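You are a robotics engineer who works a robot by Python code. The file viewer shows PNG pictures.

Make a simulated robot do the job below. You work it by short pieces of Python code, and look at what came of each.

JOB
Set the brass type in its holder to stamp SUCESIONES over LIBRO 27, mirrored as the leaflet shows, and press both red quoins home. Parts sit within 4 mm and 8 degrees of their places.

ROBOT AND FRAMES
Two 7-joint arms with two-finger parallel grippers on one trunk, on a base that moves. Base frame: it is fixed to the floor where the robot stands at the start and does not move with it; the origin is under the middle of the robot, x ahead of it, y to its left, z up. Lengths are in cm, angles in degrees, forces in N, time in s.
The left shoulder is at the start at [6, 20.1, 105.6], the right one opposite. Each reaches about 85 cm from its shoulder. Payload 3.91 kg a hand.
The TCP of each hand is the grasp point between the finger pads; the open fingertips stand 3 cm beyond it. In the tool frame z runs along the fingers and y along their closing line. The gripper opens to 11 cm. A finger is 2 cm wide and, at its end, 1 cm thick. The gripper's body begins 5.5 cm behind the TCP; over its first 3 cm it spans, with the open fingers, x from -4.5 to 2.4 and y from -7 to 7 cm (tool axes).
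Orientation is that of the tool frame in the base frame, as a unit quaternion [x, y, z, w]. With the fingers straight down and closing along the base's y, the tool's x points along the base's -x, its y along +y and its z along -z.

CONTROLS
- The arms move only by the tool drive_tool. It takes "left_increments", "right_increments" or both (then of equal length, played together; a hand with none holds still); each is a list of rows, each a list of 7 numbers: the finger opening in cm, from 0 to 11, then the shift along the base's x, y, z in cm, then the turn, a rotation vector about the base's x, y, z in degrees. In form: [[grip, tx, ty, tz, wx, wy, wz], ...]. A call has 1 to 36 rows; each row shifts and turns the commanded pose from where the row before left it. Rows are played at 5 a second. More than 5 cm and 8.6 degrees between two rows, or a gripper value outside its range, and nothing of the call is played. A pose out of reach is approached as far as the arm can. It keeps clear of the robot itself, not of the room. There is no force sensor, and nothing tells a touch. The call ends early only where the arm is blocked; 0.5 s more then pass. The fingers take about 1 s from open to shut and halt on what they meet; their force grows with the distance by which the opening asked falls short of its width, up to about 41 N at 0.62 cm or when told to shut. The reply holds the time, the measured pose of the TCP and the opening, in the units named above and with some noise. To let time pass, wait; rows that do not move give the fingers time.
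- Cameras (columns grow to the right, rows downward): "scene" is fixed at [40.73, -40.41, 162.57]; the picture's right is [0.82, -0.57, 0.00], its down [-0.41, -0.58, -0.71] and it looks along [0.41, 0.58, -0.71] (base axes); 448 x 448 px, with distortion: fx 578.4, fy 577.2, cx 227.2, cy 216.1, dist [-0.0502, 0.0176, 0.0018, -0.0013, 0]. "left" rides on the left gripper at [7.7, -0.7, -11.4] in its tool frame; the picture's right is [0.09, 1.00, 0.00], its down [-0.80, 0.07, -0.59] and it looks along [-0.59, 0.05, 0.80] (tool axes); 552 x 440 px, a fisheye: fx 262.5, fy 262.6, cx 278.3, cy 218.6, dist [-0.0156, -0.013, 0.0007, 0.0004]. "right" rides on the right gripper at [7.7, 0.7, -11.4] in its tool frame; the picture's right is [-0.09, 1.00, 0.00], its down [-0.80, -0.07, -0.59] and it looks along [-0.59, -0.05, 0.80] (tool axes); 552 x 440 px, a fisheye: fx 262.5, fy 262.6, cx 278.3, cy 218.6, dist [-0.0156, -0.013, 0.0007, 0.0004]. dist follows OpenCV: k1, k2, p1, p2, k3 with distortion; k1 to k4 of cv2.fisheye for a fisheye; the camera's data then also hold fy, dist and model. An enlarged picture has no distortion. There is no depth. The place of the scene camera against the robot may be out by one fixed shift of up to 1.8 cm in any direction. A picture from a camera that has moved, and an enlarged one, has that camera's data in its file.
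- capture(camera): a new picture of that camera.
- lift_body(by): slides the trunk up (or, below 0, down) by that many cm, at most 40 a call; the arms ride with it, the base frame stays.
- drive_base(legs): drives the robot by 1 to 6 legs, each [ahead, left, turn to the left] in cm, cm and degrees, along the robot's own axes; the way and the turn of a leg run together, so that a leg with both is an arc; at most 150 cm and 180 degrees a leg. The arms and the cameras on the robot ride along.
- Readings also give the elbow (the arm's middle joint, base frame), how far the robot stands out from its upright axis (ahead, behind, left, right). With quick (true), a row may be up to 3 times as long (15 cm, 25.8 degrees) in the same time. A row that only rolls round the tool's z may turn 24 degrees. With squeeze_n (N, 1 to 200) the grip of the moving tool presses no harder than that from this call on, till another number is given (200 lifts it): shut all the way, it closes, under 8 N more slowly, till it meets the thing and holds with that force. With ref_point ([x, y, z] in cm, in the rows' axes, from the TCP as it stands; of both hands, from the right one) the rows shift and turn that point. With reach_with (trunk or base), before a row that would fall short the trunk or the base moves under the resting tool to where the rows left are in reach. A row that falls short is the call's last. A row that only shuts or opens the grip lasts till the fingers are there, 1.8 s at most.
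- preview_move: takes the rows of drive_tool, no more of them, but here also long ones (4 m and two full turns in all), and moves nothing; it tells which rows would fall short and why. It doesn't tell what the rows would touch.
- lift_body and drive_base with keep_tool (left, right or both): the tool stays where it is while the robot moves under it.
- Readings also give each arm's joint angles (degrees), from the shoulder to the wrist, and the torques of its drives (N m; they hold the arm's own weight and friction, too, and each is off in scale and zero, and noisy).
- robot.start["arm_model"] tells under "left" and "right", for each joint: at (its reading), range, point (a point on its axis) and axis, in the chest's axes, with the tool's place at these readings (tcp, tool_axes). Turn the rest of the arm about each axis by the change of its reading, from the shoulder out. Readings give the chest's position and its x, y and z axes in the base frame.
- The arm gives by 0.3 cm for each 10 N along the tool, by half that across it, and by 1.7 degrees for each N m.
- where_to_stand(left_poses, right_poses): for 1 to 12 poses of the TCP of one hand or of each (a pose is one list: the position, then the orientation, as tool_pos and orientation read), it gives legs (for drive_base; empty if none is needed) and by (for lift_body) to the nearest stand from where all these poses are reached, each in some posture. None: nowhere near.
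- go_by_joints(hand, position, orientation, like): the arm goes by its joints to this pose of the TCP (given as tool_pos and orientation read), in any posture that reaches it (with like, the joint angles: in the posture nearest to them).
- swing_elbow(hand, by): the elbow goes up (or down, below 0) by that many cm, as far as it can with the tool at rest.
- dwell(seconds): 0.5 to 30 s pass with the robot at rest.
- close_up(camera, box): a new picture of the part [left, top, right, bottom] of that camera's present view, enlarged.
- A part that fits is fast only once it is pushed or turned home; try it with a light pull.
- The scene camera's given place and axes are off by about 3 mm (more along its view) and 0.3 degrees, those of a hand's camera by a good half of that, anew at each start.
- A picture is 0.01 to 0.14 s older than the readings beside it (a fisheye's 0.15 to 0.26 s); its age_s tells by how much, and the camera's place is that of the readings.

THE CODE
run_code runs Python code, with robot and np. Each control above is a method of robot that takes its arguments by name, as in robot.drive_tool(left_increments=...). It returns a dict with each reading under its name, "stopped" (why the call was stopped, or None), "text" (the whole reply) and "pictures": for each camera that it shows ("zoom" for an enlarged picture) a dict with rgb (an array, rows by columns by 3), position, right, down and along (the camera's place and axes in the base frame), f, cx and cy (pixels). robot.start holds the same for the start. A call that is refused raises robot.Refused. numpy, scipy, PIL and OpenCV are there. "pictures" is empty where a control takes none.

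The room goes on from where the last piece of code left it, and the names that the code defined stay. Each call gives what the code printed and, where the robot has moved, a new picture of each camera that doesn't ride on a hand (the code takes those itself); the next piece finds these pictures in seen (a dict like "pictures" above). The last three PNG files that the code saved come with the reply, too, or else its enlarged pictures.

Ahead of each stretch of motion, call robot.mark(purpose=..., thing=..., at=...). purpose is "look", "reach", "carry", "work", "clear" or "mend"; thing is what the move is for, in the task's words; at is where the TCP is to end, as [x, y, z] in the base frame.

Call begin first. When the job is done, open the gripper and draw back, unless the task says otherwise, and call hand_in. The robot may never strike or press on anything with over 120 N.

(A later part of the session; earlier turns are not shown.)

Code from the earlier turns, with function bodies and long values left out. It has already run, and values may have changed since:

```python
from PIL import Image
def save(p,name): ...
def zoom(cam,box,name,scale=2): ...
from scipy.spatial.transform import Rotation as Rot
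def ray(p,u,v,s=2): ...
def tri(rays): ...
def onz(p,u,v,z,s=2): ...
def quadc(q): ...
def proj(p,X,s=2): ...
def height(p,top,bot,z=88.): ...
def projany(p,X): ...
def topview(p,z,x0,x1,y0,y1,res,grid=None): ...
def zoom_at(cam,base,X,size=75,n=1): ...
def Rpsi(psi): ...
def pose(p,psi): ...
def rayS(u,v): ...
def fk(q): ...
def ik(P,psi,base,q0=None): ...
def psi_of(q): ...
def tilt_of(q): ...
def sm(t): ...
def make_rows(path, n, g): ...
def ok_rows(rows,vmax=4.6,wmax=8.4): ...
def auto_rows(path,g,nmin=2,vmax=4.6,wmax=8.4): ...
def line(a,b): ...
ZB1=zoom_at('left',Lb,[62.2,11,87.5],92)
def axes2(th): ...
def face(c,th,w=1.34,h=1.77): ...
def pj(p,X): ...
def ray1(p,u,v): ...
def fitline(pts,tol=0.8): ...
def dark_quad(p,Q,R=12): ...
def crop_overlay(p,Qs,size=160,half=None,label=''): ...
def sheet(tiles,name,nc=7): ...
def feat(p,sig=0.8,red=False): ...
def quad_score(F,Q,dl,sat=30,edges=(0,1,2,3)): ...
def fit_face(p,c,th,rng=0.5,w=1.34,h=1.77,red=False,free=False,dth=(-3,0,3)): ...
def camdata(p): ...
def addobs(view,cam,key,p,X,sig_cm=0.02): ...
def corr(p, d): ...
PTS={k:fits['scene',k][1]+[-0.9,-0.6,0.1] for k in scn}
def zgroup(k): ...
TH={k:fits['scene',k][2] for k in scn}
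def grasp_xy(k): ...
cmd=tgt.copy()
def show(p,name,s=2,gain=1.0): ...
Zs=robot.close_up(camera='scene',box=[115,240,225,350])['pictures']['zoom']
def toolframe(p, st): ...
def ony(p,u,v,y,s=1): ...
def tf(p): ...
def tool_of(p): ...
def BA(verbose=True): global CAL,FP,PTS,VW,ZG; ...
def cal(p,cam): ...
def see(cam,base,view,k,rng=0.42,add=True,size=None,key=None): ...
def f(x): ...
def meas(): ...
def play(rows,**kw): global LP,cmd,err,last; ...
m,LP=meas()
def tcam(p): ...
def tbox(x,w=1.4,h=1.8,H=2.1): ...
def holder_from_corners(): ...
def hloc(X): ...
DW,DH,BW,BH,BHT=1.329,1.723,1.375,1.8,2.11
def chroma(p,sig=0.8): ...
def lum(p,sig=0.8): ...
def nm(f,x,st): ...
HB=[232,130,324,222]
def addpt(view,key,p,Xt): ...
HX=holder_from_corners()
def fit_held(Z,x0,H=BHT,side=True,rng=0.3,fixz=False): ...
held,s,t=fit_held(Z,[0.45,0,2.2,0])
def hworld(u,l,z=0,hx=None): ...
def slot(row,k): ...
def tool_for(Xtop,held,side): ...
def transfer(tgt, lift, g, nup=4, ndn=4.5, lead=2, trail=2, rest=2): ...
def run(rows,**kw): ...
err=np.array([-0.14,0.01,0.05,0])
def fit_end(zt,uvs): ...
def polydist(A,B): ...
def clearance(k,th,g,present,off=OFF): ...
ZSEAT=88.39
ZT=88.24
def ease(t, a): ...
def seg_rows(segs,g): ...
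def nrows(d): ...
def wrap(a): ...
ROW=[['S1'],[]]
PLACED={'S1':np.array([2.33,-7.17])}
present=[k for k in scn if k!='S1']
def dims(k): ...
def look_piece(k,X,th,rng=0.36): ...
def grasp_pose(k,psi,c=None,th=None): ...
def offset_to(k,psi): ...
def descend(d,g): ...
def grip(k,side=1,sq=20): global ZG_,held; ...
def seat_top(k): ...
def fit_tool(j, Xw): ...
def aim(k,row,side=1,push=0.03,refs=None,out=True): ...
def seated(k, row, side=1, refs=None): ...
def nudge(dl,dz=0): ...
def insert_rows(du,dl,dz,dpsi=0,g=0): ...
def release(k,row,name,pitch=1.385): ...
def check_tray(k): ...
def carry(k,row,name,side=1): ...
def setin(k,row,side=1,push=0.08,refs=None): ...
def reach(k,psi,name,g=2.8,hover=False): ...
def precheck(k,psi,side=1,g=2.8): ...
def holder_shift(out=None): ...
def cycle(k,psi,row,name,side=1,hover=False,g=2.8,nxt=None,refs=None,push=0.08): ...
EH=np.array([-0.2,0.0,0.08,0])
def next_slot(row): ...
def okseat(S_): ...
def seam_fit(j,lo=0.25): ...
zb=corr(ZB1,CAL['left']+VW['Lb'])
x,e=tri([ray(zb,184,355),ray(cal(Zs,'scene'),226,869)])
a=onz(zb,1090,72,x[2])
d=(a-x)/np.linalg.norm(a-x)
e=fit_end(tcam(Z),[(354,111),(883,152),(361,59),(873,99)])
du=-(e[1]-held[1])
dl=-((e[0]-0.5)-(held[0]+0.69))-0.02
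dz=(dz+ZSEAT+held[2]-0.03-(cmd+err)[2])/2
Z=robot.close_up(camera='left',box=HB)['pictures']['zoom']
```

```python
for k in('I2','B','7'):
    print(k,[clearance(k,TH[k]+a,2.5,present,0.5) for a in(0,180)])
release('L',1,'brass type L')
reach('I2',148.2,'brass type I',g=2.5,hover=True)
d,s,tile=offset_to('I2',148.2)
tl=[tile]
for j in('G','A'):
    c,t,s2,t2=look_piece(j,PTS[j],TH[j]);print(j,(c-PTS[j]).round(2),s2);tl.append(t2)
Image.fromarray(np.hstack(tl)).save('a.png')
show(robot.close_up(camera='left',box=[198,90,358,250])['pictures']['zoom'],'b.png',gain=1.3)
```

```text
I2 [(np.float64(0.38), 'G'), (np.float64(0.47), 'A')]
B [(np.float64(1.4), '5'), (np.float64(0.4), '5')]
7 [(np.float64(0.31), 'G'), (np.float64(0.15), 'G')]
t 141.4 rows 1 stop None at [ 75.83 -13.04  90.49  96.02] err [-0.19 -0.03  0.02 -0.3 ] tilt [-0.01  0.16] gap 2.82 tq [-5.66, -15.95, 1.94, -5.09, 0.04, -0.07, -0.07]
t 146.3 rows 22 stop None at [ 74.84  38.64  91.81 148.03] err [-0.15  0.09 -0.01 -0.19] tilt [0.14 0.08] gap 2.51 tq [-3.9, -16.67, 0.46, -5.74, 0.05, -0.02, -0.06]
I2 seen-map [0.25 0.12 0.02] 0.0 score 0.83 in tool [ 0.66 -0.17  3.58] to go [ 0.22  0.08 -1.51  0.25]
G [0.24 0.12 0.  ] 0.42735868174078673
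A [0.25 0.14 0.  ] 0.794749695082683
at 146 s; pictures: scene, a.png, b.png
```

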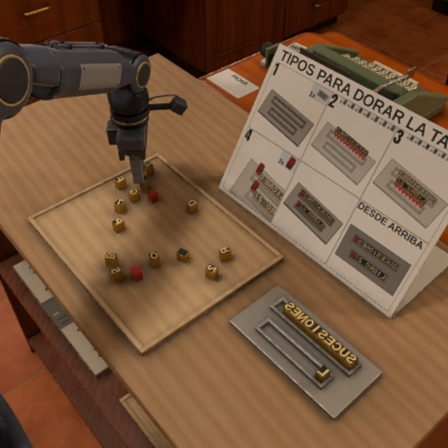

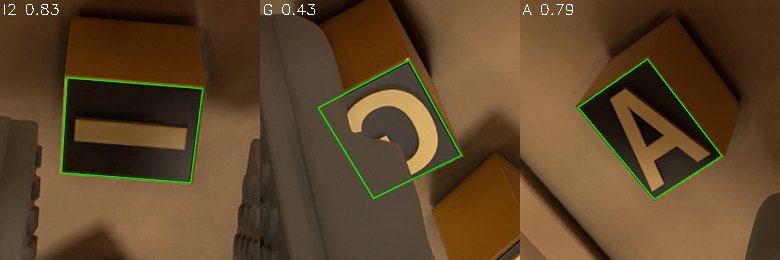

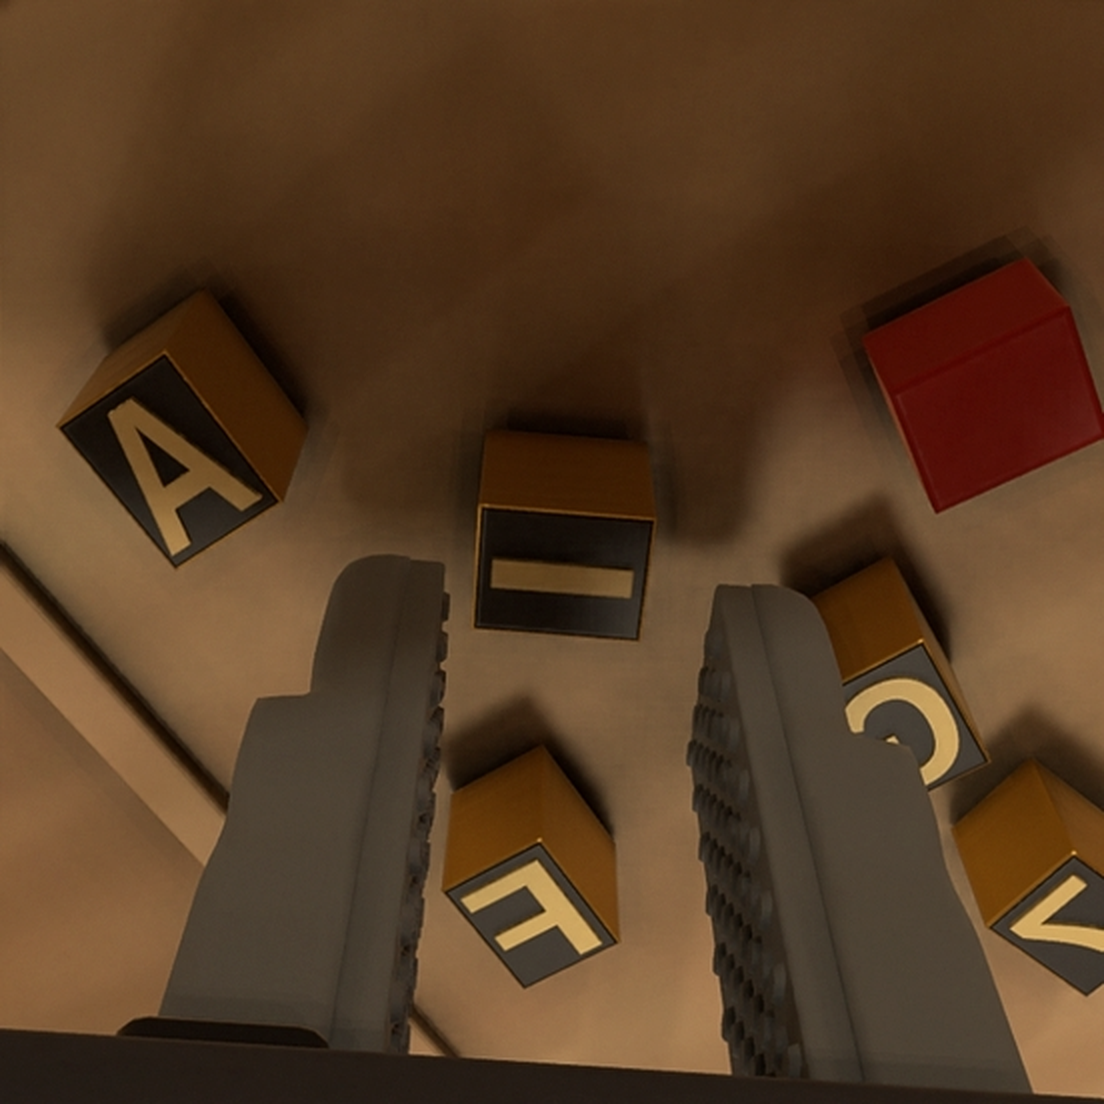

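```python
def seated(k,row,side=1,refs=None):
    P,R=tool_of(LP);zm=(cmd+err)[2]
    Z=robot.close_up(camera='left',box=HB)['pictures']['zoom']
    h2,s,t=fit_held(Z,held,H=BHT-(ZT-PTS[k][2]),rng=0.08,side=False,fixz=True)
    j=(refs or ROW[row])[-1];zrel=held[2]+seat_top(k)-seat_top(j)
    X=P+R@np.array([held[0]+side*1.42,held[1],zrel])
    c,t,s,tile=look_piece(j,X,HX[3],0.12);x,s2=fit_tool(j,c)
    o=tcam(Z)['position'];xs=x[:3]+(x[:3]-o)*(zrel-x[2])/(x[:3]-o)[2]
    pitch=side*(xs[0]-h2[0])
    print('  seated?',k,'top z',round(zm-held[2],2),'want',round(seat_top(k),2),'step by size',round(x[2]-zrel,2),'pitch',round(pitch,3),'across',round(xs[1]-h2[1],3),'slip',(h2-held).round(2),round(s,2))
    return pitch,zm-held[2]-seat_top(k),x[2]-zrel
descend(d,2.5)
Image.fromarray(grip('I2')).save('c.png')
check_tray('B')
carry('I2',1,'brass type I')
okseat(setin('I2',1))
release('I2',1,'brass type I')
okseat(cycle('B',47.3,1,'brass type B',nxt='R'))
```

```text
t 147.4 rows 4 stop None at [ 74.97  38.69  90.23 148.44] err [-0.23  0.06 -0.07 -0.03] tilt [0.03 0.11] gap 2.51 tq [-3.94, -16.81, 0.3, -5.53, 0.06, -0.12, -0.02]
t 148.4 rows 1 stop None at [ 74.95  38.65  90.3  148.55] err [-0.26  0.03 -0.01  0.07] tilt [-0.14 -0.08] gap 1.69 tq [-4.35, -17.51, 0.23, -5.63, 0.0, -0.11, -0.02]
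held [ 0.451 -0.018  2.027 -0.394] z by map 2.062 score 0.58
  scene check B [-0. -0.  0.] 0.4 0.68
t 153.7 rows 22 stop None at [ 75.63 -11.36  91.36  96.3 ] err [-0.2   0.06 -0.08  0.2 ] tilt [0.07 0.25] gap 1.68 tq [-5.55, -15.2, 1.9, -5.48, 0.03, -0.1, -0.07]
  refs {'L': [-2.21, -5.81, 6.62, 0.65]} dz by size [-0.13] slip 0.001
  block at [-2.25 -3.99  0.82] du,dl,dz,dpsi [ 0.03 -0.52 -1.05 -0.17]
t 155.2 rows 7 stop None at [ 75.74 -11.83  90.42  96.32] err [-0.18  0.11  0.04  0.22] tilt [-0.17  0.15] gap 1.68 tq [-5.93, -15.06, 2.08, -6.2, -0.03, -0.7, -0.02]
  seated? I2 top z 88.39 want 88.39 step by size -0.03 pitch 1.381 across 0.002 slip [0.   0.   0.   0.07] 0.77
t 156.1 rows 1 stop None at [ 75.72 -11.84  90.38  96.26] err [-0.2   0.09 -0.    0.16] tilt [ 0.25 -0.07] gap 2.83 tq [-5.86, -15.81, 1.81, -4.83, 0.02, -0.13, -0.03]
t 160.2 rows 19 stop None at [61.18 24.31 90.18 47.2 ] err [-0.23  0.17 -0.04 -0.11] tilt [ 0.05 -0.11] gap 2.83 tq [-2.13, -11.11, 1.38, -3.63, 0.07, -0.07, -0.11]
  before closing [ 0.53 -0.11  2.   -0.88] 1.94 0.73
t 161.4 rows 1 stop None at [61.15 24.27 90.17 47.32] err [-0.27  0.13 -0.05  0.01] tilt [-0.21 -0.09] gap 1.73 tq [-2.57, -10.96, 1.44, -3.97, 0.04, -0.01, -0.05]
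held [ 0.521 -0.022  1.964 -0.872] z by map 1.931 score 0.53
  scene check R [-0.01  0.    0.  ] 0.0 0.54
t 165.3 rows 19 stop None at [75.42 -9.87 91.35 95.24] err [-0.24  0.09 -0.03 -0.39] tilt [-0.01  0.16] gap 1.73 tq [-5.68, -15.3, 2.18, -5.32, 0.05, -0.01, -0.07]
  refs {'L': [-2.19, -5.88, 6.52, 0.79], 'I2': [-2.18, -4.49, 6.55, 0.76]} dz by size [0.03 0.04] slip 0.002
  block at [-2.19 -2.64  0.94] du,dl,dz,dpsi [ 0.   -0.55 -1.    0.42]
t 166.8 rows 7 stop None at [ 75.57 -10.26  90.4   95.72] err [-0.16  0.25  0.03 -0.32] tilt [-0.17  0.15] gap 1.73 tq [-5.68, -15.66, 2.01, -5.05, -0.01, -0.16, -0.03]
  seated? B top z 88.44 want 88.39 step by size 0.01 pitch 1.394 across -0.009 slip [-0.   -0.    0.    0.07] 0.77
at 167 s; pictures: scene, c.png, a.png, b.png
```

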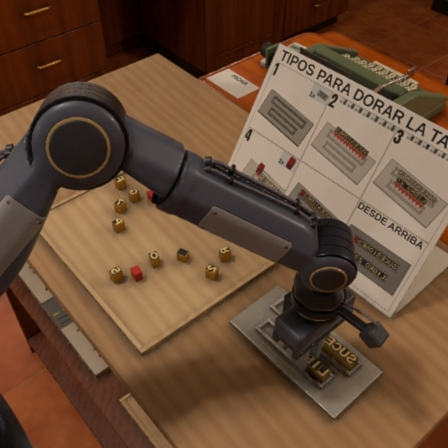

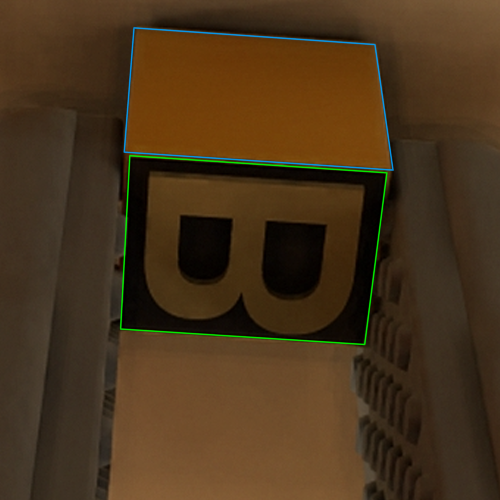

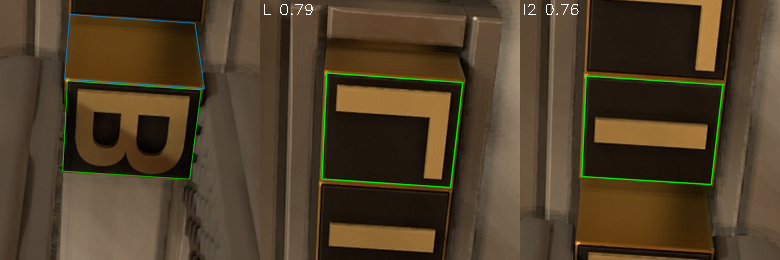

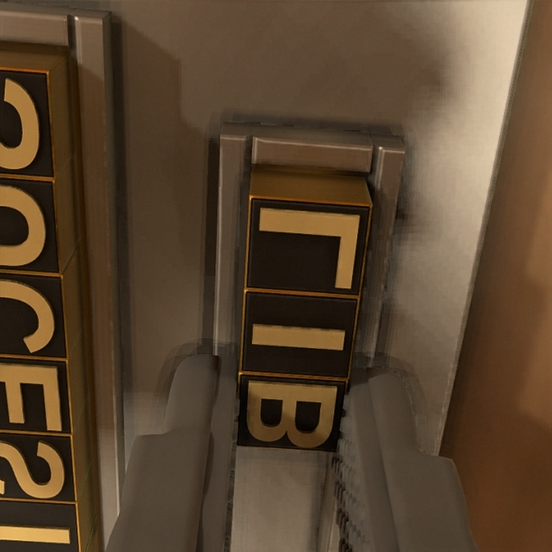

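```python
release('B',1,'brass type B')
reach('R',78.9,'brass type R')
precheck('R',78.9,-1)
Image.fromarray(grip('R',-1)).save('c.png')
check_tray('O1')
carry('R',1,'brass type R',-1)
ZW=robot.close_up(camera='left',box=[218,100,378,260])['pictures']['zoom'];show(ZW,'b.png',gain=1.4)
P,R=tool_of(LP);print('block',hloc(P+R@(held[:3]+[0,0,1.6])),seam_fit('B',0.15),seam_fit('I2',0.15))
```

```text
t 167.9 rows 1 stop None at [ 75.64 -10.4   90.39  95.92] err [-0.1   0.12  0.02 -0.12] tilt [-0.09  0.24] gap 2.81 tq [-5.65, -14.88, 1.9, -4.92, 0.01, -0.1, -0.02]
t 171.5 rows 14 stop None at [77.51 13.29 90.19 79.09] err [-0.17  0.15 -0.03  0.2 ] tilt [-0.02 -0.16] gap 2.81 tq [-5.09, -14.48, 2.09, -5.07, 0.03, 0.06, -0.01]
  before closing [-0.32 -0.12  1.96  0.24] 1.95 0.72
t 172.0 rows 1 stop None at [77.52 12.97 90.3  79.06] err [-0.23  0.05  0.08  0.17] tilt [-0.02 -0.16] gap 2.81 tq [-5.0, -14.53, 1.97, -5.03, -0.02, 0.02, -0.01]
t 173.4 rows 1 stop None at [77.57 13.02 90.29 78.72] err [-0.18  0.11  0.07 -0.18] tilt [-0.34 -0.13] gap 1.7 tq [-4.61, -14.63, 2.3, -5.18, 0.1, 0.03, -0.09]
held [-0.67  -0.019  1.975 -0.273] z by map 2.052 score 0.48
  scene check O1 [-0.01 -0.01  0.  ] 0.1 0.73
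t 179.5 rows 30 stop None at [ 75.45  -8.44  91.3  -83.86] err [-0.08 -0.   -0.08 -0.09] tilt [0.15 0.17] gap 1.7 tq [-5.68, -15.42, 4.5, -4.04, 0.02, 0.02, -0.04]
block [-1.96246082 -1.35295408  0.87790433] [-2.02818186 -2.888      17.34346904 12.0866087 ] [-2.03318186 -4.291      17.39218783 12.60632139]
at 180 s; pictures: scene, c.png, b.png
```

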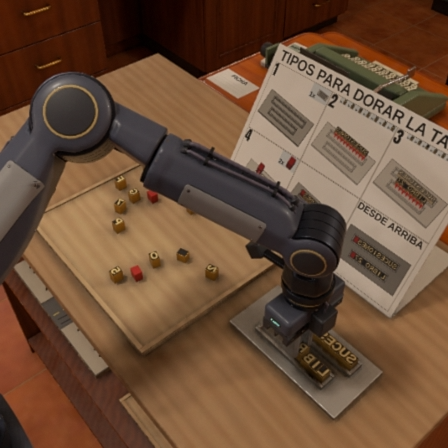

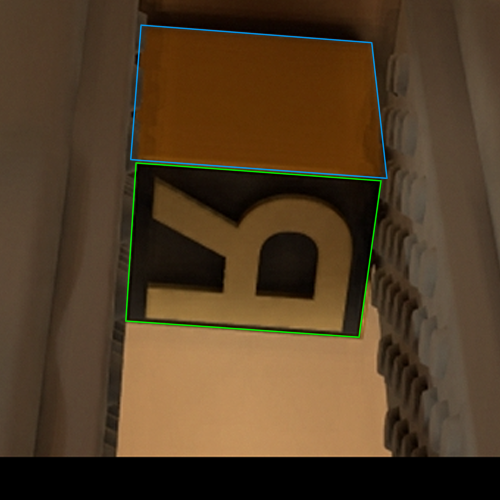

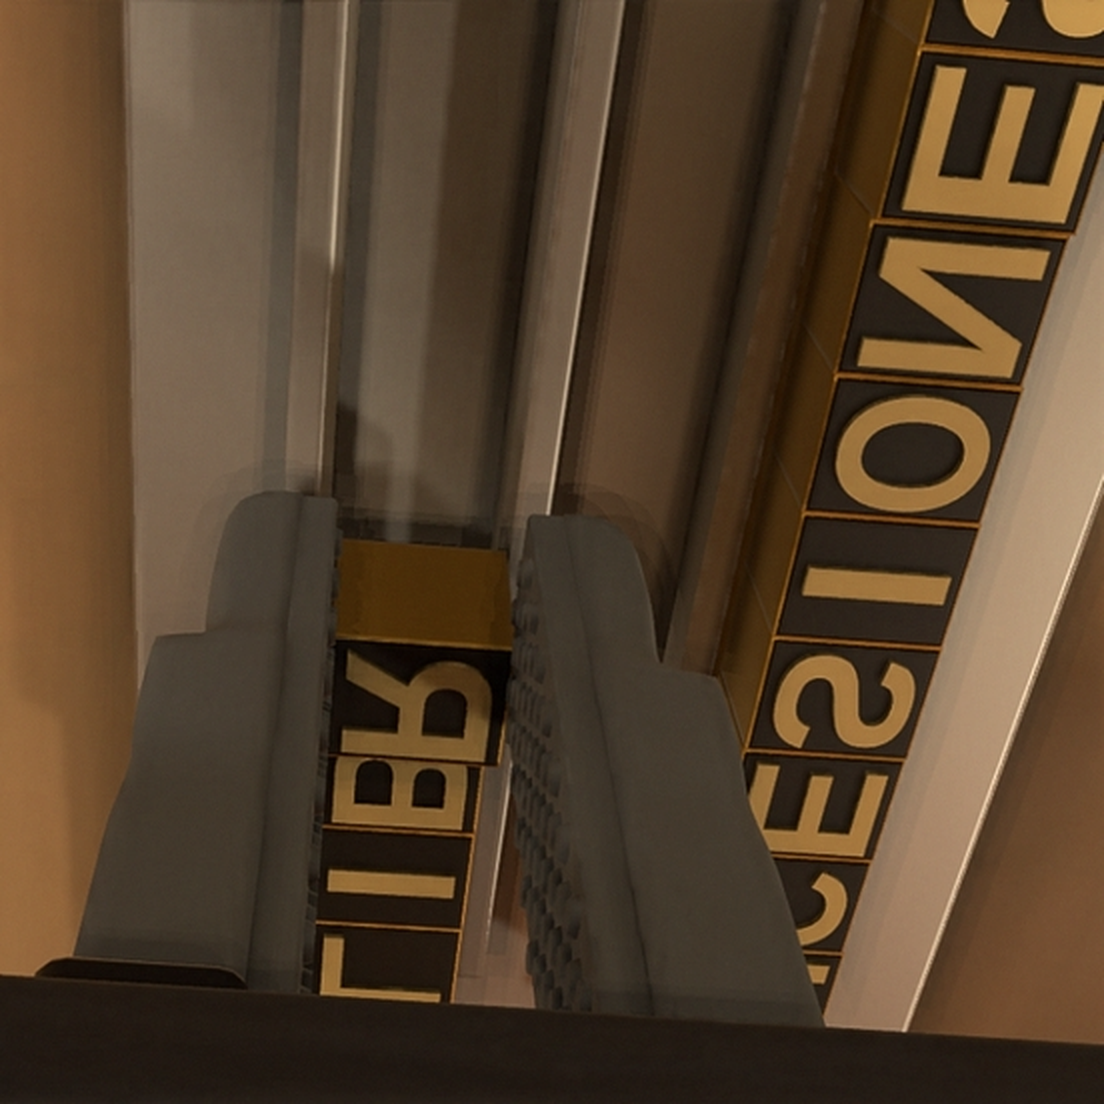

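```python
def far_ref(keys,lo=0.15,uo=0.12):
    P,R=tool_of(LP);zm=(cmd+err)[2];out=[]
    for j in keys:
        X=hworld(PLACED[j][0]+uo,PLACED[j][1]+lo);X[2]=ZSEAT+P[2]-zm
        c,t,s,tile=look_piece(j,X,HX[3],0.24);x,s2=fit_tool(j,c)
        out.append(np.r_[hloc(c)[:2],(P+R@x[:3])[2]-c[2],s])
    return np.array(out)
def aim_left(k,keys,push=0.08,side_seam=None):
    P,R=tool_of(LP);zm=(cmd+err)[2]
    Z=robot.close_up(camera='left',box=[232,140,324,232])['pictures']['zoom']
    h2,s,t=fit_held(Z,held,H=BHT-(ZT-PTS[k][2]),rng=0.08,side=True,fixz=True);slip=np.abs(h2-held)[:2].max()
    F=far_ref(keys);dzs=np.clip(np.median(F[:,2]),-0.15,0.15)*0.6
    hb=hloc(P+R@(held[:3]+[0,0,1.6]));j=side_seam or ROW[1][-1];n=len(ROW[1])-1-ROW[1].index(j)
    sf=seam_fit(j,0.15);o=hloc(cal(LP,'left')['position']);zz=seat_top(j)+P[2]-zm-HX[2]
    sf[:2]+=(sf[:2]-o[:2])*dzs/(zz-o[2]);F[:,:2]+=(F[:,:2]-o[:2])*dzs/(ZSEAT+P[2]-zm-HX[2]-o[2])
    print('  far refs',F.round(2).tolist(),'seam',sf.round(2),'block',hb.round(2),'slip',round(slip,3))
    u1,u2=sf[0],F[:,0].mean()-4.59
    du=((u1+u2)/2 if abs(u1-u2)<0.1 else u2)-hb[0];dl=sf[1]+1.393*n+1.385-push-hb[1];dz=seat_top(k)+held[2]-0.03-zm+dzs
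    dpsi=wrap(HX[3]-90+held[3]-psi_of(Rot.from_matrix(R).as_quat()))
    print('  u by seam, far row',round(u1,2),round(u2,2),'du,dl,dz,dpsi',np.round([du,dl,dz,dpsi],2))
    assert slip<0.04 and abs(du)<0.3 and -0.7<dl<-0.12 and -1.4<dz<-0.85 and F[:,3].min()>0.5
    return du,dl,dz,dpsi if abs(dpsi)>0.4 else 0
def seat_left(k):
    print('  top z',round((cmd+err)[2]-held[2],2),'want',round(seat_top(k),2))
    show(robot.close_up(camera='left',box=[222,130,334,242])['pictures']['zoom'],'b.png',gain=1.4)
d4=aim_left('R',['S3','I1','O2'])
play(insert_rows(*d4));seat_left('R')
```

```text
far refs [[2.54, -1.55, -0.08, 0.8], [2.53, -0.16, -0.04, 0.81], [2.52, 1.22, -0.06, 0.75]] seam [-2.03 -2.91 16.62 11.46] block [-1.96 -1.35  0.88] slip 0.005
  u by seam, far row -2.03 -2.06 du,dl,dz,dpsi [-0.08 -0.25 -1.    0.11]
t 181.0 rows 7 stop None at [ 75.34  -8.64  90.39 -83.86] err [-0.13  0.05  0.   -0.08] tilt [0.15 0.17] gap 1.7 tq [-5.69, -15.93, 4.46, -3.77, 0.02, -0.05, -0.06]
  top z 88.41 want 88.39
at 181 s; pictures: scene, b.png
```

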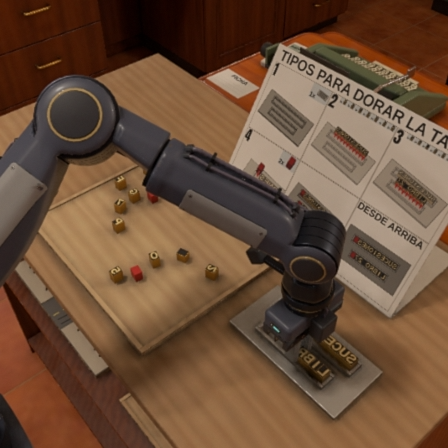

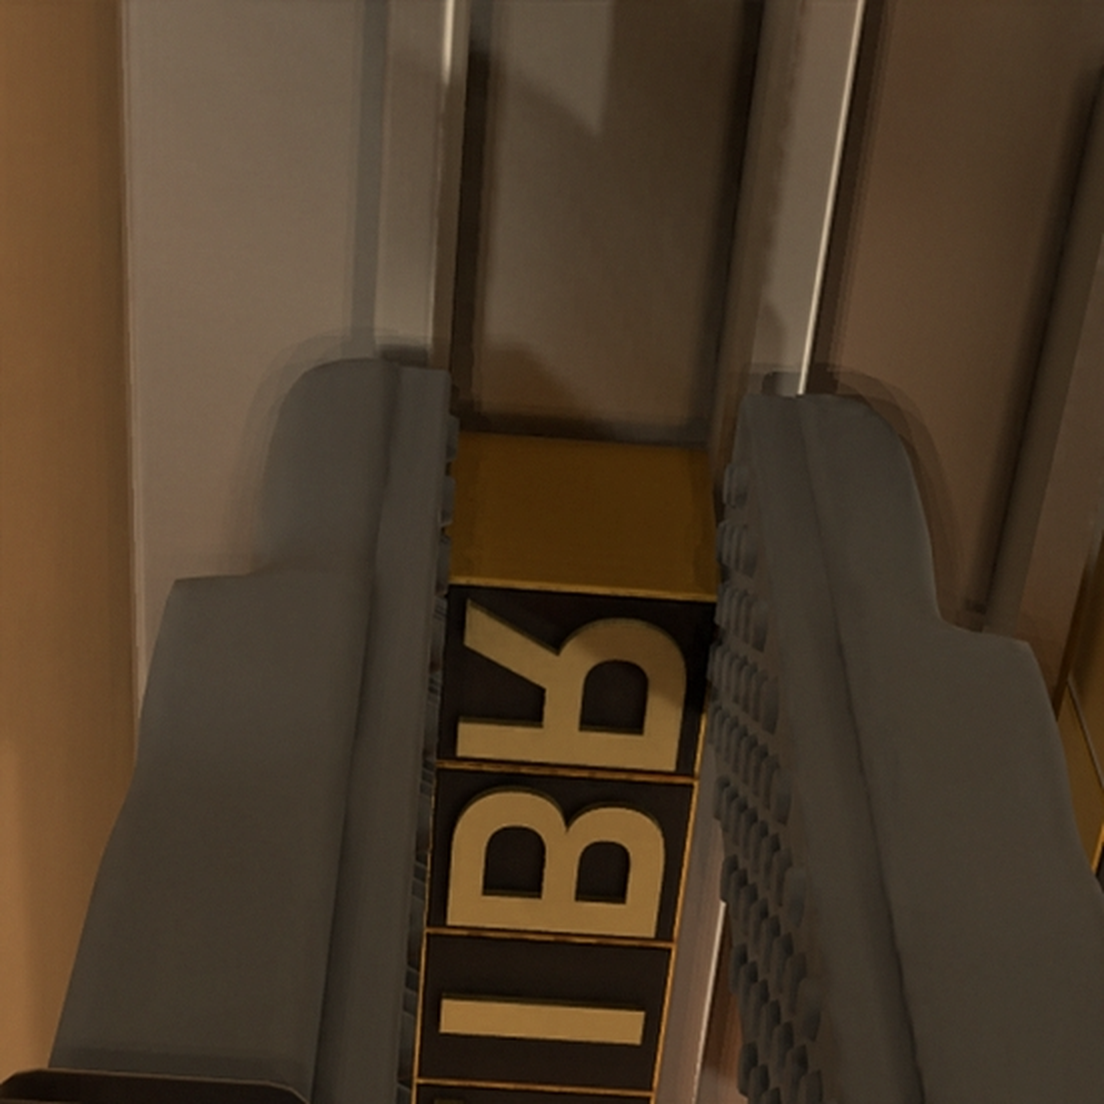

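```python
def carry(k,row,name,side=1):
    u,l=next_slot(row)
    X=hworld(u,l);X[2]=seat_top(k);fin=tool_for(X,held,side)
    X=hworld(u,l+(0.32 if side>0 else 0.47));X[2]=seat_top(k)+1.1;hov=tool_for(X,held,side)
    rows=transfer(hov-(EH if side>0 else np.array([-0.12,0.02,0,0])),cmd[2]+3.8,0,trail=1.5)
    pv=robot.preview_move(left_increments=rows[:36])['text'];assert 'every row is in reach' in pv,pv
    robot.mark(purpose='carry',thing=name,at=list(map(float,fin[:3])))
    run(rows)
TH['O1']-=180;TH['_']-=180
release('R',1,'brass type R')
reach('O1',-9.5,'brass type O')
precheck('O1',-9.5,-1)
Image.fromarray(grip('O1',-1)).save('c.png')
check_tray('_')
carry('O1',1,'brass type O',-1)
d4=aim_left('O1',['I1','O2','E1'])
play(insert_rows(*d4));seat_left('O1')
```

```text
t 181.8 rows 1 stop None at [ 75.35  -8.64  90.41 -83.86] err [-0.13  0.05  0.03 -0.08] tilt [0.07 0.25] gap 2.84 tq [-5.68, -15.48, 4.4, -3.74, 0.02, -0.01, -0.05]
t 185.7 rows 18 stop None at [66.43 19.75 90.25 -9.57] err [-0.26  0.08  0.03 -0.02] tilt [ 0.1  -0.12] gap 2.84 tq [-2.82, -12.21, 2.5, -3.74, 0.01, -0.07, -0.1]
  before closing [-0.53  0.15  2.05 -0.12] 2.01 0.75
t 187.0 rows 1 stop None at [66.59 19.73 90.27 -9.42] err [-0.1   0.07  0.05  0.12] tilt [-0.23  0.02] gap 1.7 tq [-3.18, -11.96, 2.58, -4.37, 0.06, 0.09, -0.05]
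held [-0.604 -0.012  2.085 -0.167] z by map 2.03 score 0.49
  scene check _ [-0.01  0.01  0.  ] 0.3 0.69
t 190.9 rows 19 stop None at [ 75.09  -7.06  91.53 -83.56] err [-0.19 -0.04 -0.04  0.11] tilt [-0.24 -0.09] gap 1.7 tq [-5.54, -15.84, 4.45, -3.9, 0.06, 0.03, -0.04]
  far refs [[2.29, -0.09, -0.06, 0.79], [2.28, 1.29, -0.01, 0.78], [2.31, 4.06, -0.02, 0.78]] seam [-1.9  -1.45 19.15 13.25] block [-2.29  0.2   0.96] slip 0.005
  u by seam, far row -1.9 -2.29 du,dl,dz,dpsi [-0.   -0.34 -1.1  -0.06]
t 192.4 rows 7 stop None at [ 75.14  -7.35  90.48 -83.49] err [-0.17  0.01  0.01  0.18] tilt [-0.16 -0.01] gap 1.7 tq [-5.93, -15.24, 4.6, -2.88, 0.32, 0.13, -0.04]
  top z 88.4 want 88.39
at 192 s; pictures: scene, c.png, b.png
```

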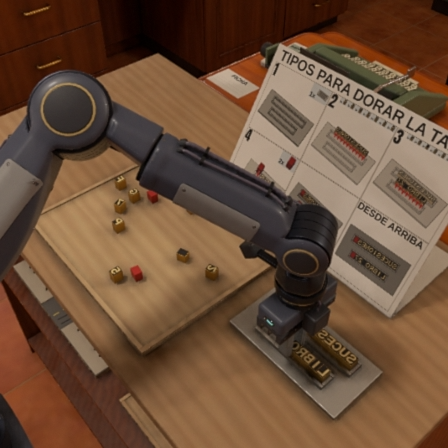

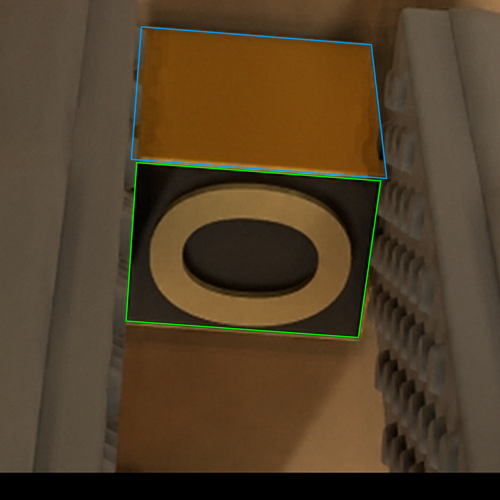

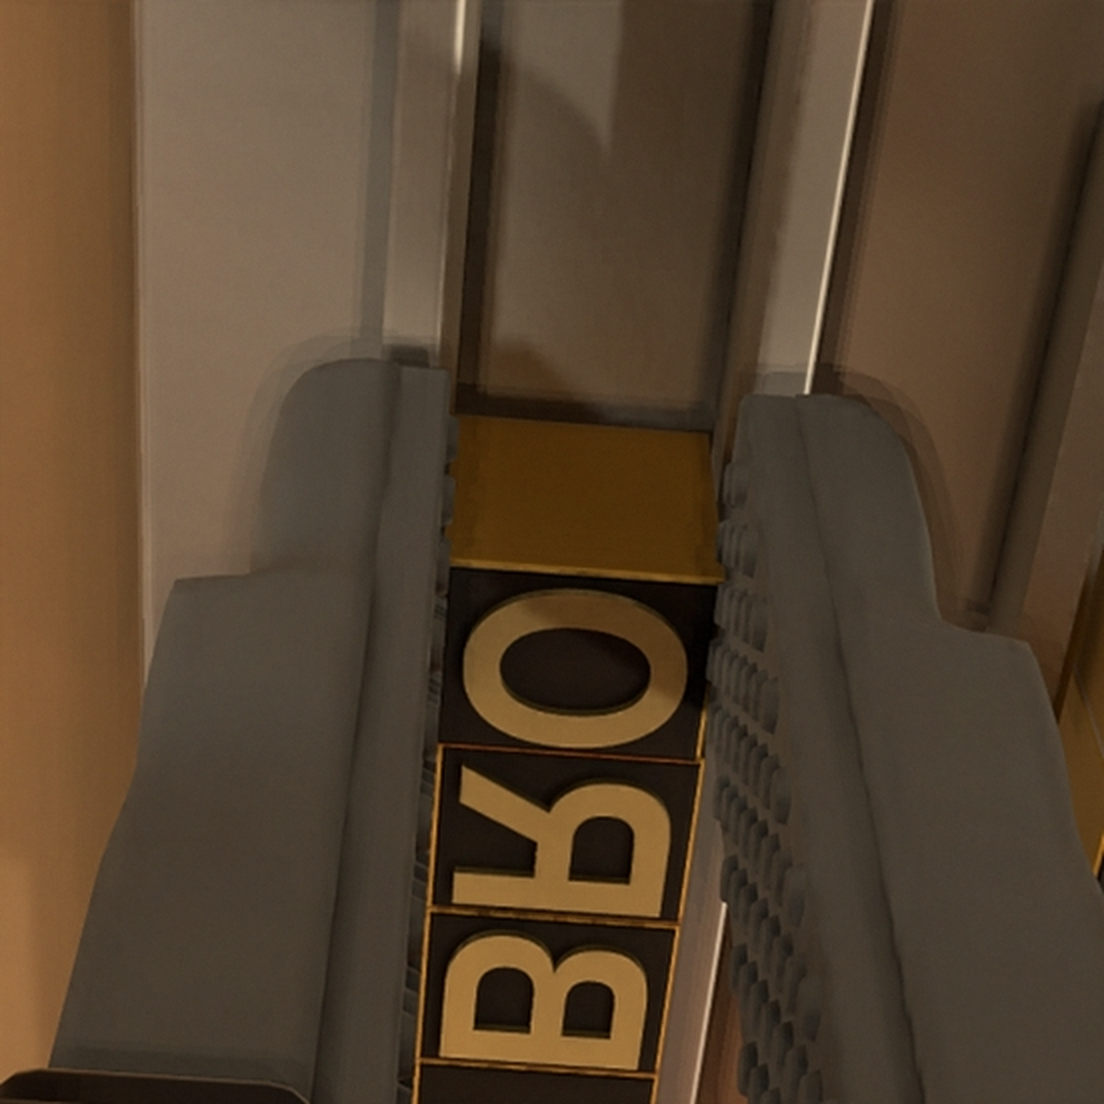

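```python
release('O1',1,'brass type O')
reach('_',26,'brass spacer')
precheck('_',26,-1)
Image.fromarray(grip('_',-1)).save('c.png')
check_tray('2')
carry('_',1,'brass spacer',-1)
d4=aim_left('_',['I1','O2','E1'])
play(insert_rows(*d4));seat_left('_')
```

```text
t 193.2 rows 1 stop None at [ 75.14  -7.35  90.52 -83.49] err [-0.18  0.01  0.04  0.19] tilt [-0.16 -0.01] gap 2.82 tq [-5.49, -14.88, 4.42, -3.99, 0.05, 0.06, -0.09]
t 197.9 rows 23 stop None at [71.03 17.71 90.18 25.86] err [-0.28  0.2   0.01 -0.13] tilt [-0.15 -0.39] gap 2.82 tq [-3.86, -13.62, 2.43, -4.05, -0.02, -0.08, -0.01]
  before closing [-0.59 -0.11  2.5  -0.57] 2.31 0.67
t 199.0 rows 1 stop None at [71.04 17.69 90.17 25.78] err [-0.28  0.17 -0.   -0.21] tilt [-0.11 -0.03] gap 1.72 tq [-3.41, -13.17, 2.87, -4.58, 0.09, 0.05, -0.09]
held [-0.59  -0.015  2.249 -0.115] z by map 2.294 score 0.37
  scene check 2 [-0.01 -0.01  0.  ] 0.1 0.65
t 203.9 rows 24 stop None at [ 74.87  -5.52  91.41 -83.68] err [-0.26  0.13  0.04 -0.06] tilt [0. 0.] gap 1.7 tq [-5.55, -15.19, 4.42, -4.11, 0.05, 0.04, -0.06]
  far refs [[2.26, -0.12, 0.02, 0.58], [2.25, 1.27, 0.04, 0.78], [2.27, 4.41, 0.03, 0.44]] seam [-1.95 -0.1  19.84 14.62] block [-2.36  1.69  0.7 ] slip 0.005
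  u by seam, far row -1.95 -2.33 du,dl,dz,dpsi [ 0.03 -0.49 -1.15  0.07]
Traceback (most recent call last):
  File "code57", line 8, in <module>
    d4=aim_left('_',['I1','O2','E1'])
  File "code55", line 22, in aim_left
    assert slip<0.04 and abs(du)<0.3 and -0.7<dl<-0.12 and -1.4<dz<-0.85 and F[:,3].min()>0.5
           ^^^^^^^^^^^^^^^^^^^^^^^^^^^^^^^^^^^^^^^^^^^^^^^^^^^^^^^^^^^^^^^^^^^^^^^^^^^^^^^^^^
AssertionError
at 204 s; pictures: scene, c.png
```

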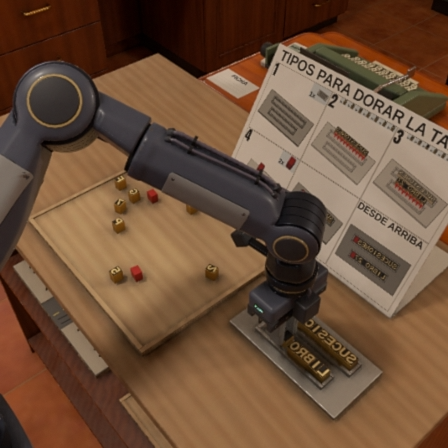

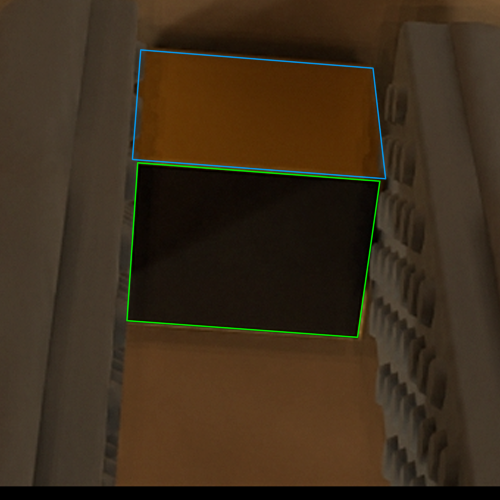

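```python
d4=aim_left('_',['I1','O2'])
play(insert_rows(*d4));seat_left('_')
```

```text
far refs [[2.26, -0.12, 0.03, 0.57], [2.24, 1.27, 0.04, 0.78]] seam [-1.96 -0.1  19.68 14.55] block [-2.36  1.69  0.7 ] slip 0.005
  u by seam, far row -1.96 -2.34 du,dl,dz,dpsi [ 0.02 -0.48 -1.15  0.07]
t 205.4 rows 7 stop None at [ 74.96  -6.03  90.26 -83.67] err [-0.24  0.1   0.03 -0.05] tilt [0.15 0.17] gap 1.7 tq [-6.28, -14.16, 4.92, -2.81, 0.52, -0.05, -0.05]
  top z 88.01 want 88.02
at 205 s; pictures: scene, b.png
```

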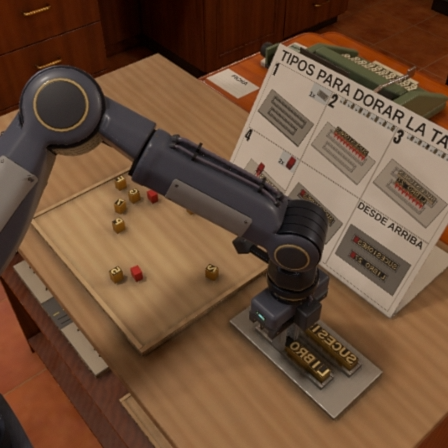

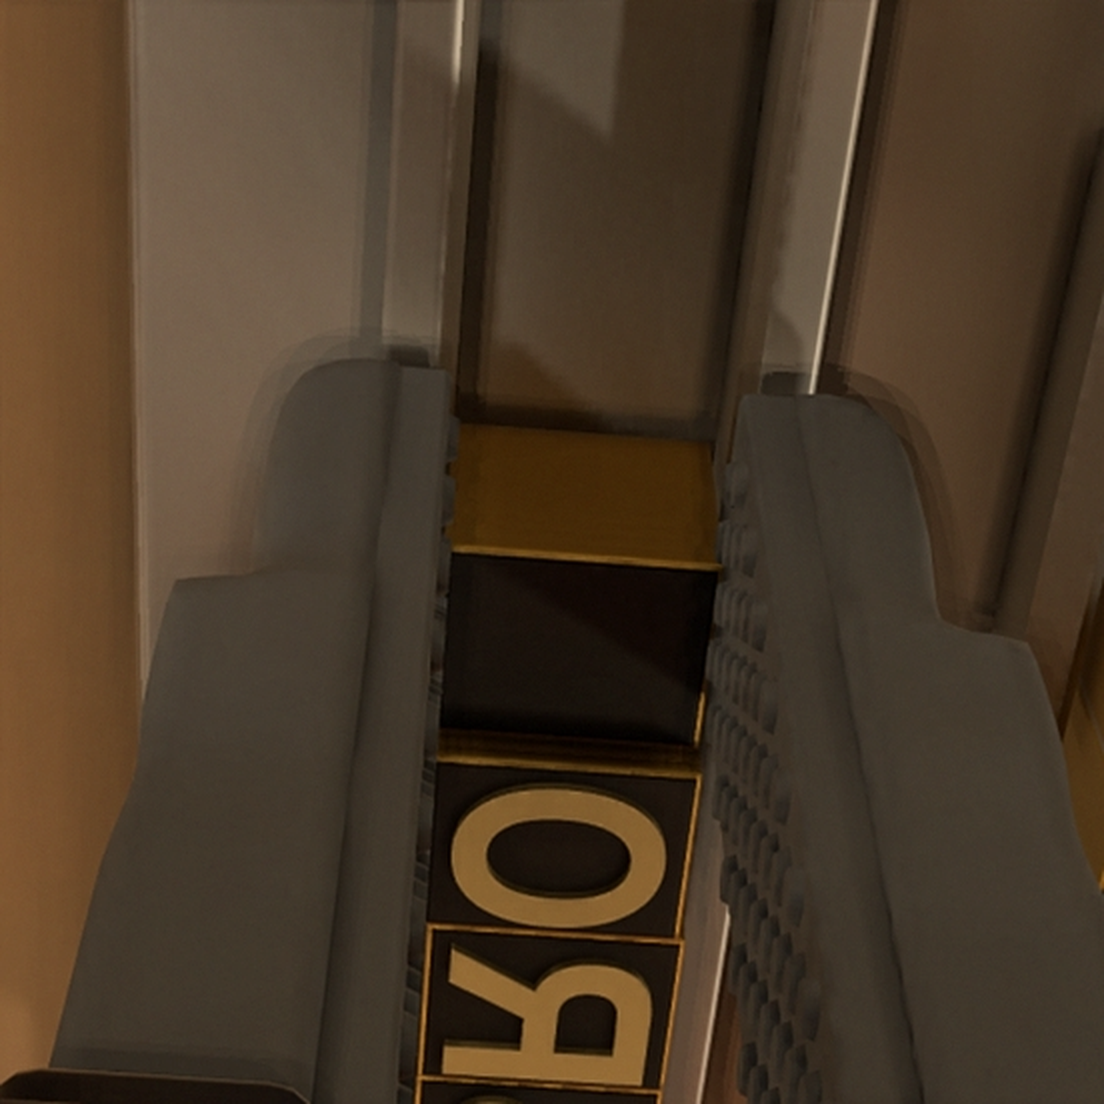

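```python
_far_ref=far_ref
def far_ref(keys,lo=0.15,uo=0.0):
    F=_far_ref(keys,lo,uo);G=F[F[:,3]>0.62];return G if len(G) else F
release('_',1,'brass spacer')
reach('2',26.1,'brass type 2')
precheck('2',26.1,-1)
Image.fromarray(grip('2',-1)).save('c.png')
check_tray('7')
carry('2',1,'brass type 2',-1)
d4=aim_left('2',['O2','N','E1','S2'],side_seam='O1')
play(insert_rows(*d4));seat_left('2')
```

```text
t 206.8 rows 1 stop None at [ 74.9   -6.02  90.26 -83.67] err [-0.3   0.11  0.03 -0.05] tilt [0.08 0.09] gap 2.8 tq [-5.15, -15.52, 4.37, -3.89, 0.08, 0.06, -0.09]
t 212.4 rows 23 stop None at [72.98 11.55 90.2  26.31] err [-0.25  0.13 -0.02  0.18] tilt [-0.2  -0.16] gap 2.8 tq [-4.5, -13.18, 2.96, -4.37, 0.12, 0.11, -0.01]
  before closing [-0.58 -0.21  1.98  0.18] 1.96 0.75
t 212.8 rows 1 stop None at [73.08 11.39 90.16 26.35] err [-0.3   0.13 -0.06  0.22] tilt [-0.31 -0.19] gap 2.8 tq [-4.59, -13.5, 2.48, -4.55, -0.04, 0.08, -0.01]
t 214.1 rows 1 stop None at [73.1  11.43 90.16 26.31] err [-0.28  0.16 -0.06  0.18] tilt [ 0.14 -0.09] gap 1.71 tq [-4.03, -14.17, 3.16, -4.09, 0.13, -0.1, -0.09]
held [-0.527 -0.014  2.038 -0.409] z by map 1.926 score 0.39
  scene check 7 [-0.01 -0.    0.  ] -0.2 0.69
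t 219.0 rows 24 stop None at [ 74.67  -4.19  91.58 -83.97] err [-0.3   0.13  0.05 -0.06] tilt [-0.09  0.24] gap 1.71 tq [-5.35, -15.11, 4.42, -3.93, 0.04, 0.03, -0.04]
  far refs [[2.22, 4.07, 0.07, 0.74], [2.22, 5.46, 0.07, 0.77]] seam [-1.99 -0.1  21.46 10.66] block [-2.46  3.18  1.04] slip 0.004
  u by seam, far row -1.99 -2.37 du,dl,dz,dpsi [ 0.09 -0.59 -1.14  0.03]
t 220.5 rows 7 stop None at [ 74.86  -4.75  90.44 -83.73] err [-0.27  0.15  0.06  0.18] tilt [-0.27  0.39] gap 1.71 tq [-6.6, -14.45, 5.25, -3.79, 0.3, -0.51, -0.05]
  top z 88.41 want 88.39
at 221 s; pictures: scene, c.png, b.png
```

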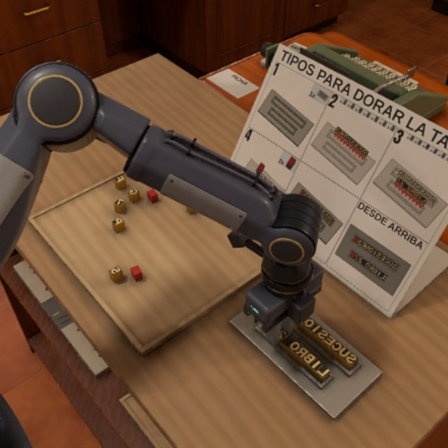

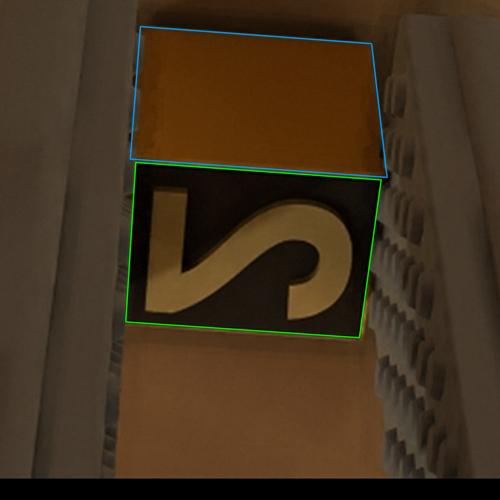

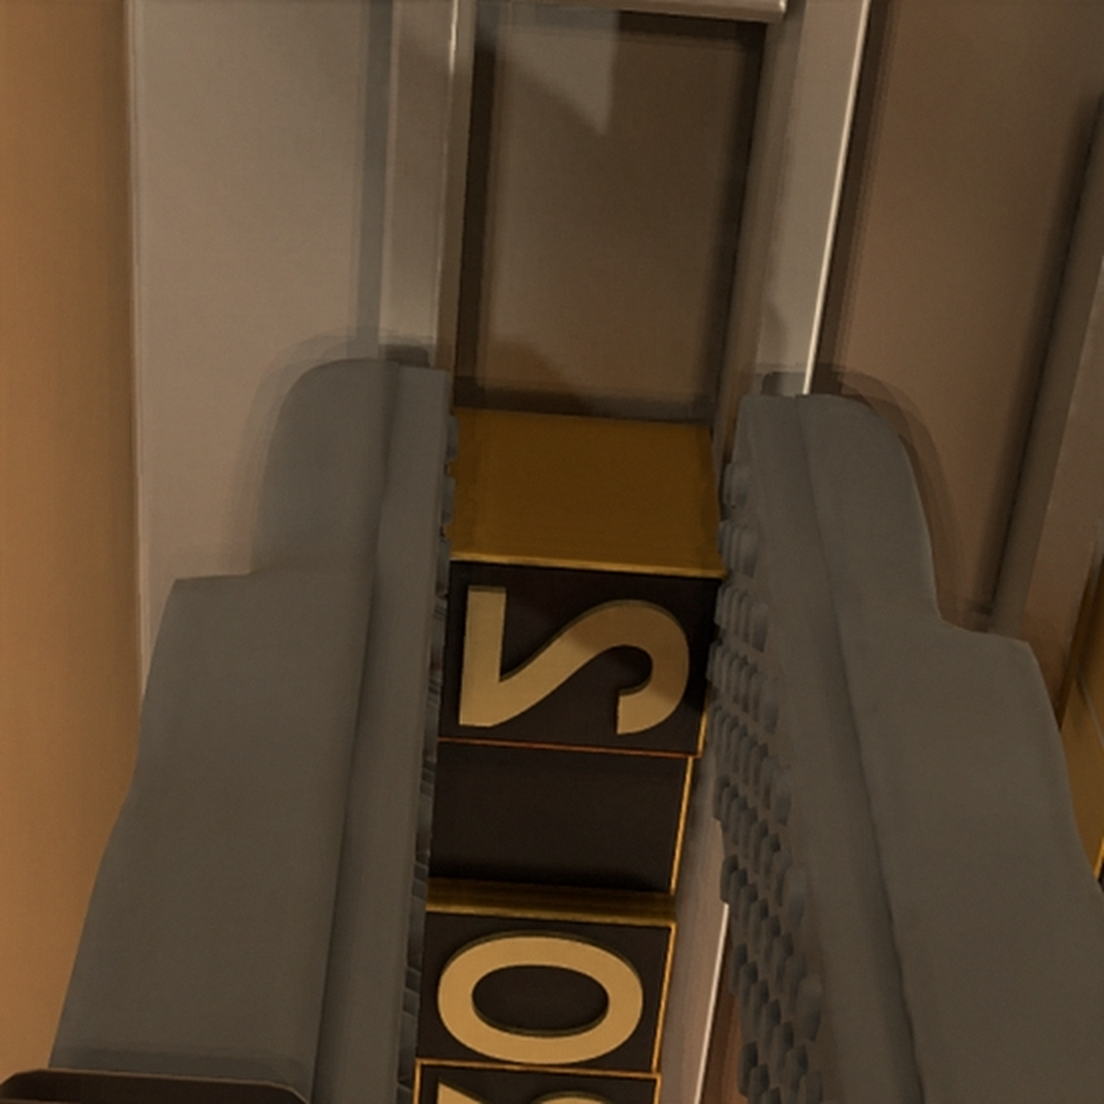

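```python
release('2',1,'brass type 2')
holder_shift()
reach('7',-64.1,'brass type 7',g=2.5,hover=True)
d,s,tile=offset_to('7',-64.1)
tl=[tile]
for j in('G',):
    c,t,s2,t2=look_piece(j,PTS[j],TH[j]);print(j,(c-PTS[j]).round(2),t-TH[j],s2);tl.append(t2)
Image.fromarray(np.hstack(tl)).save('a.png')
show(robot.close_up(camera='left',box=[198,90,358,250])['pictures']['zoom'],'b.png',gain=1.3)
```

```text
t 221.5 rows 1 stop None at [ 74.71  -4.8   90.35 -83.82] err [-0.42  0.1  -0.04  0.09] tilt [0.16 0.01] gap 2.82 tq [-5.12, -15.41, 4.37, -3.66, 0.02, -0.01, -0.09]
  plate corner shifts [([-0.01, 0.02], 0.99), ([0.82, 0.07], 0.79), ([0.01, -0.01], 1.0), ([0.05, 0.01], 0.97)]
t 225.3 rows 19 stop None at [ 67.99  35.46  91.76 -64.22] err [-0.35  0.16 -0.06 -0.1 ] tilt [-0.02 -0.26] gap 2.52 tq [-2.65, -15.51, 3.06, -4.31, 0.0, -0.01, -0.02]
7 seen-map [-0.05  0.3   0.03] -0.4 score 0.78 in tool [-0.5   0.2   3.52] to go [ 0.17  0.1  -1.46 -0.2 ]
G [-0.04  0.29  0.  ] -0.04033430143535899 0.48077447369504356
at 225 s; pictures: scene, a.png, b.png
```

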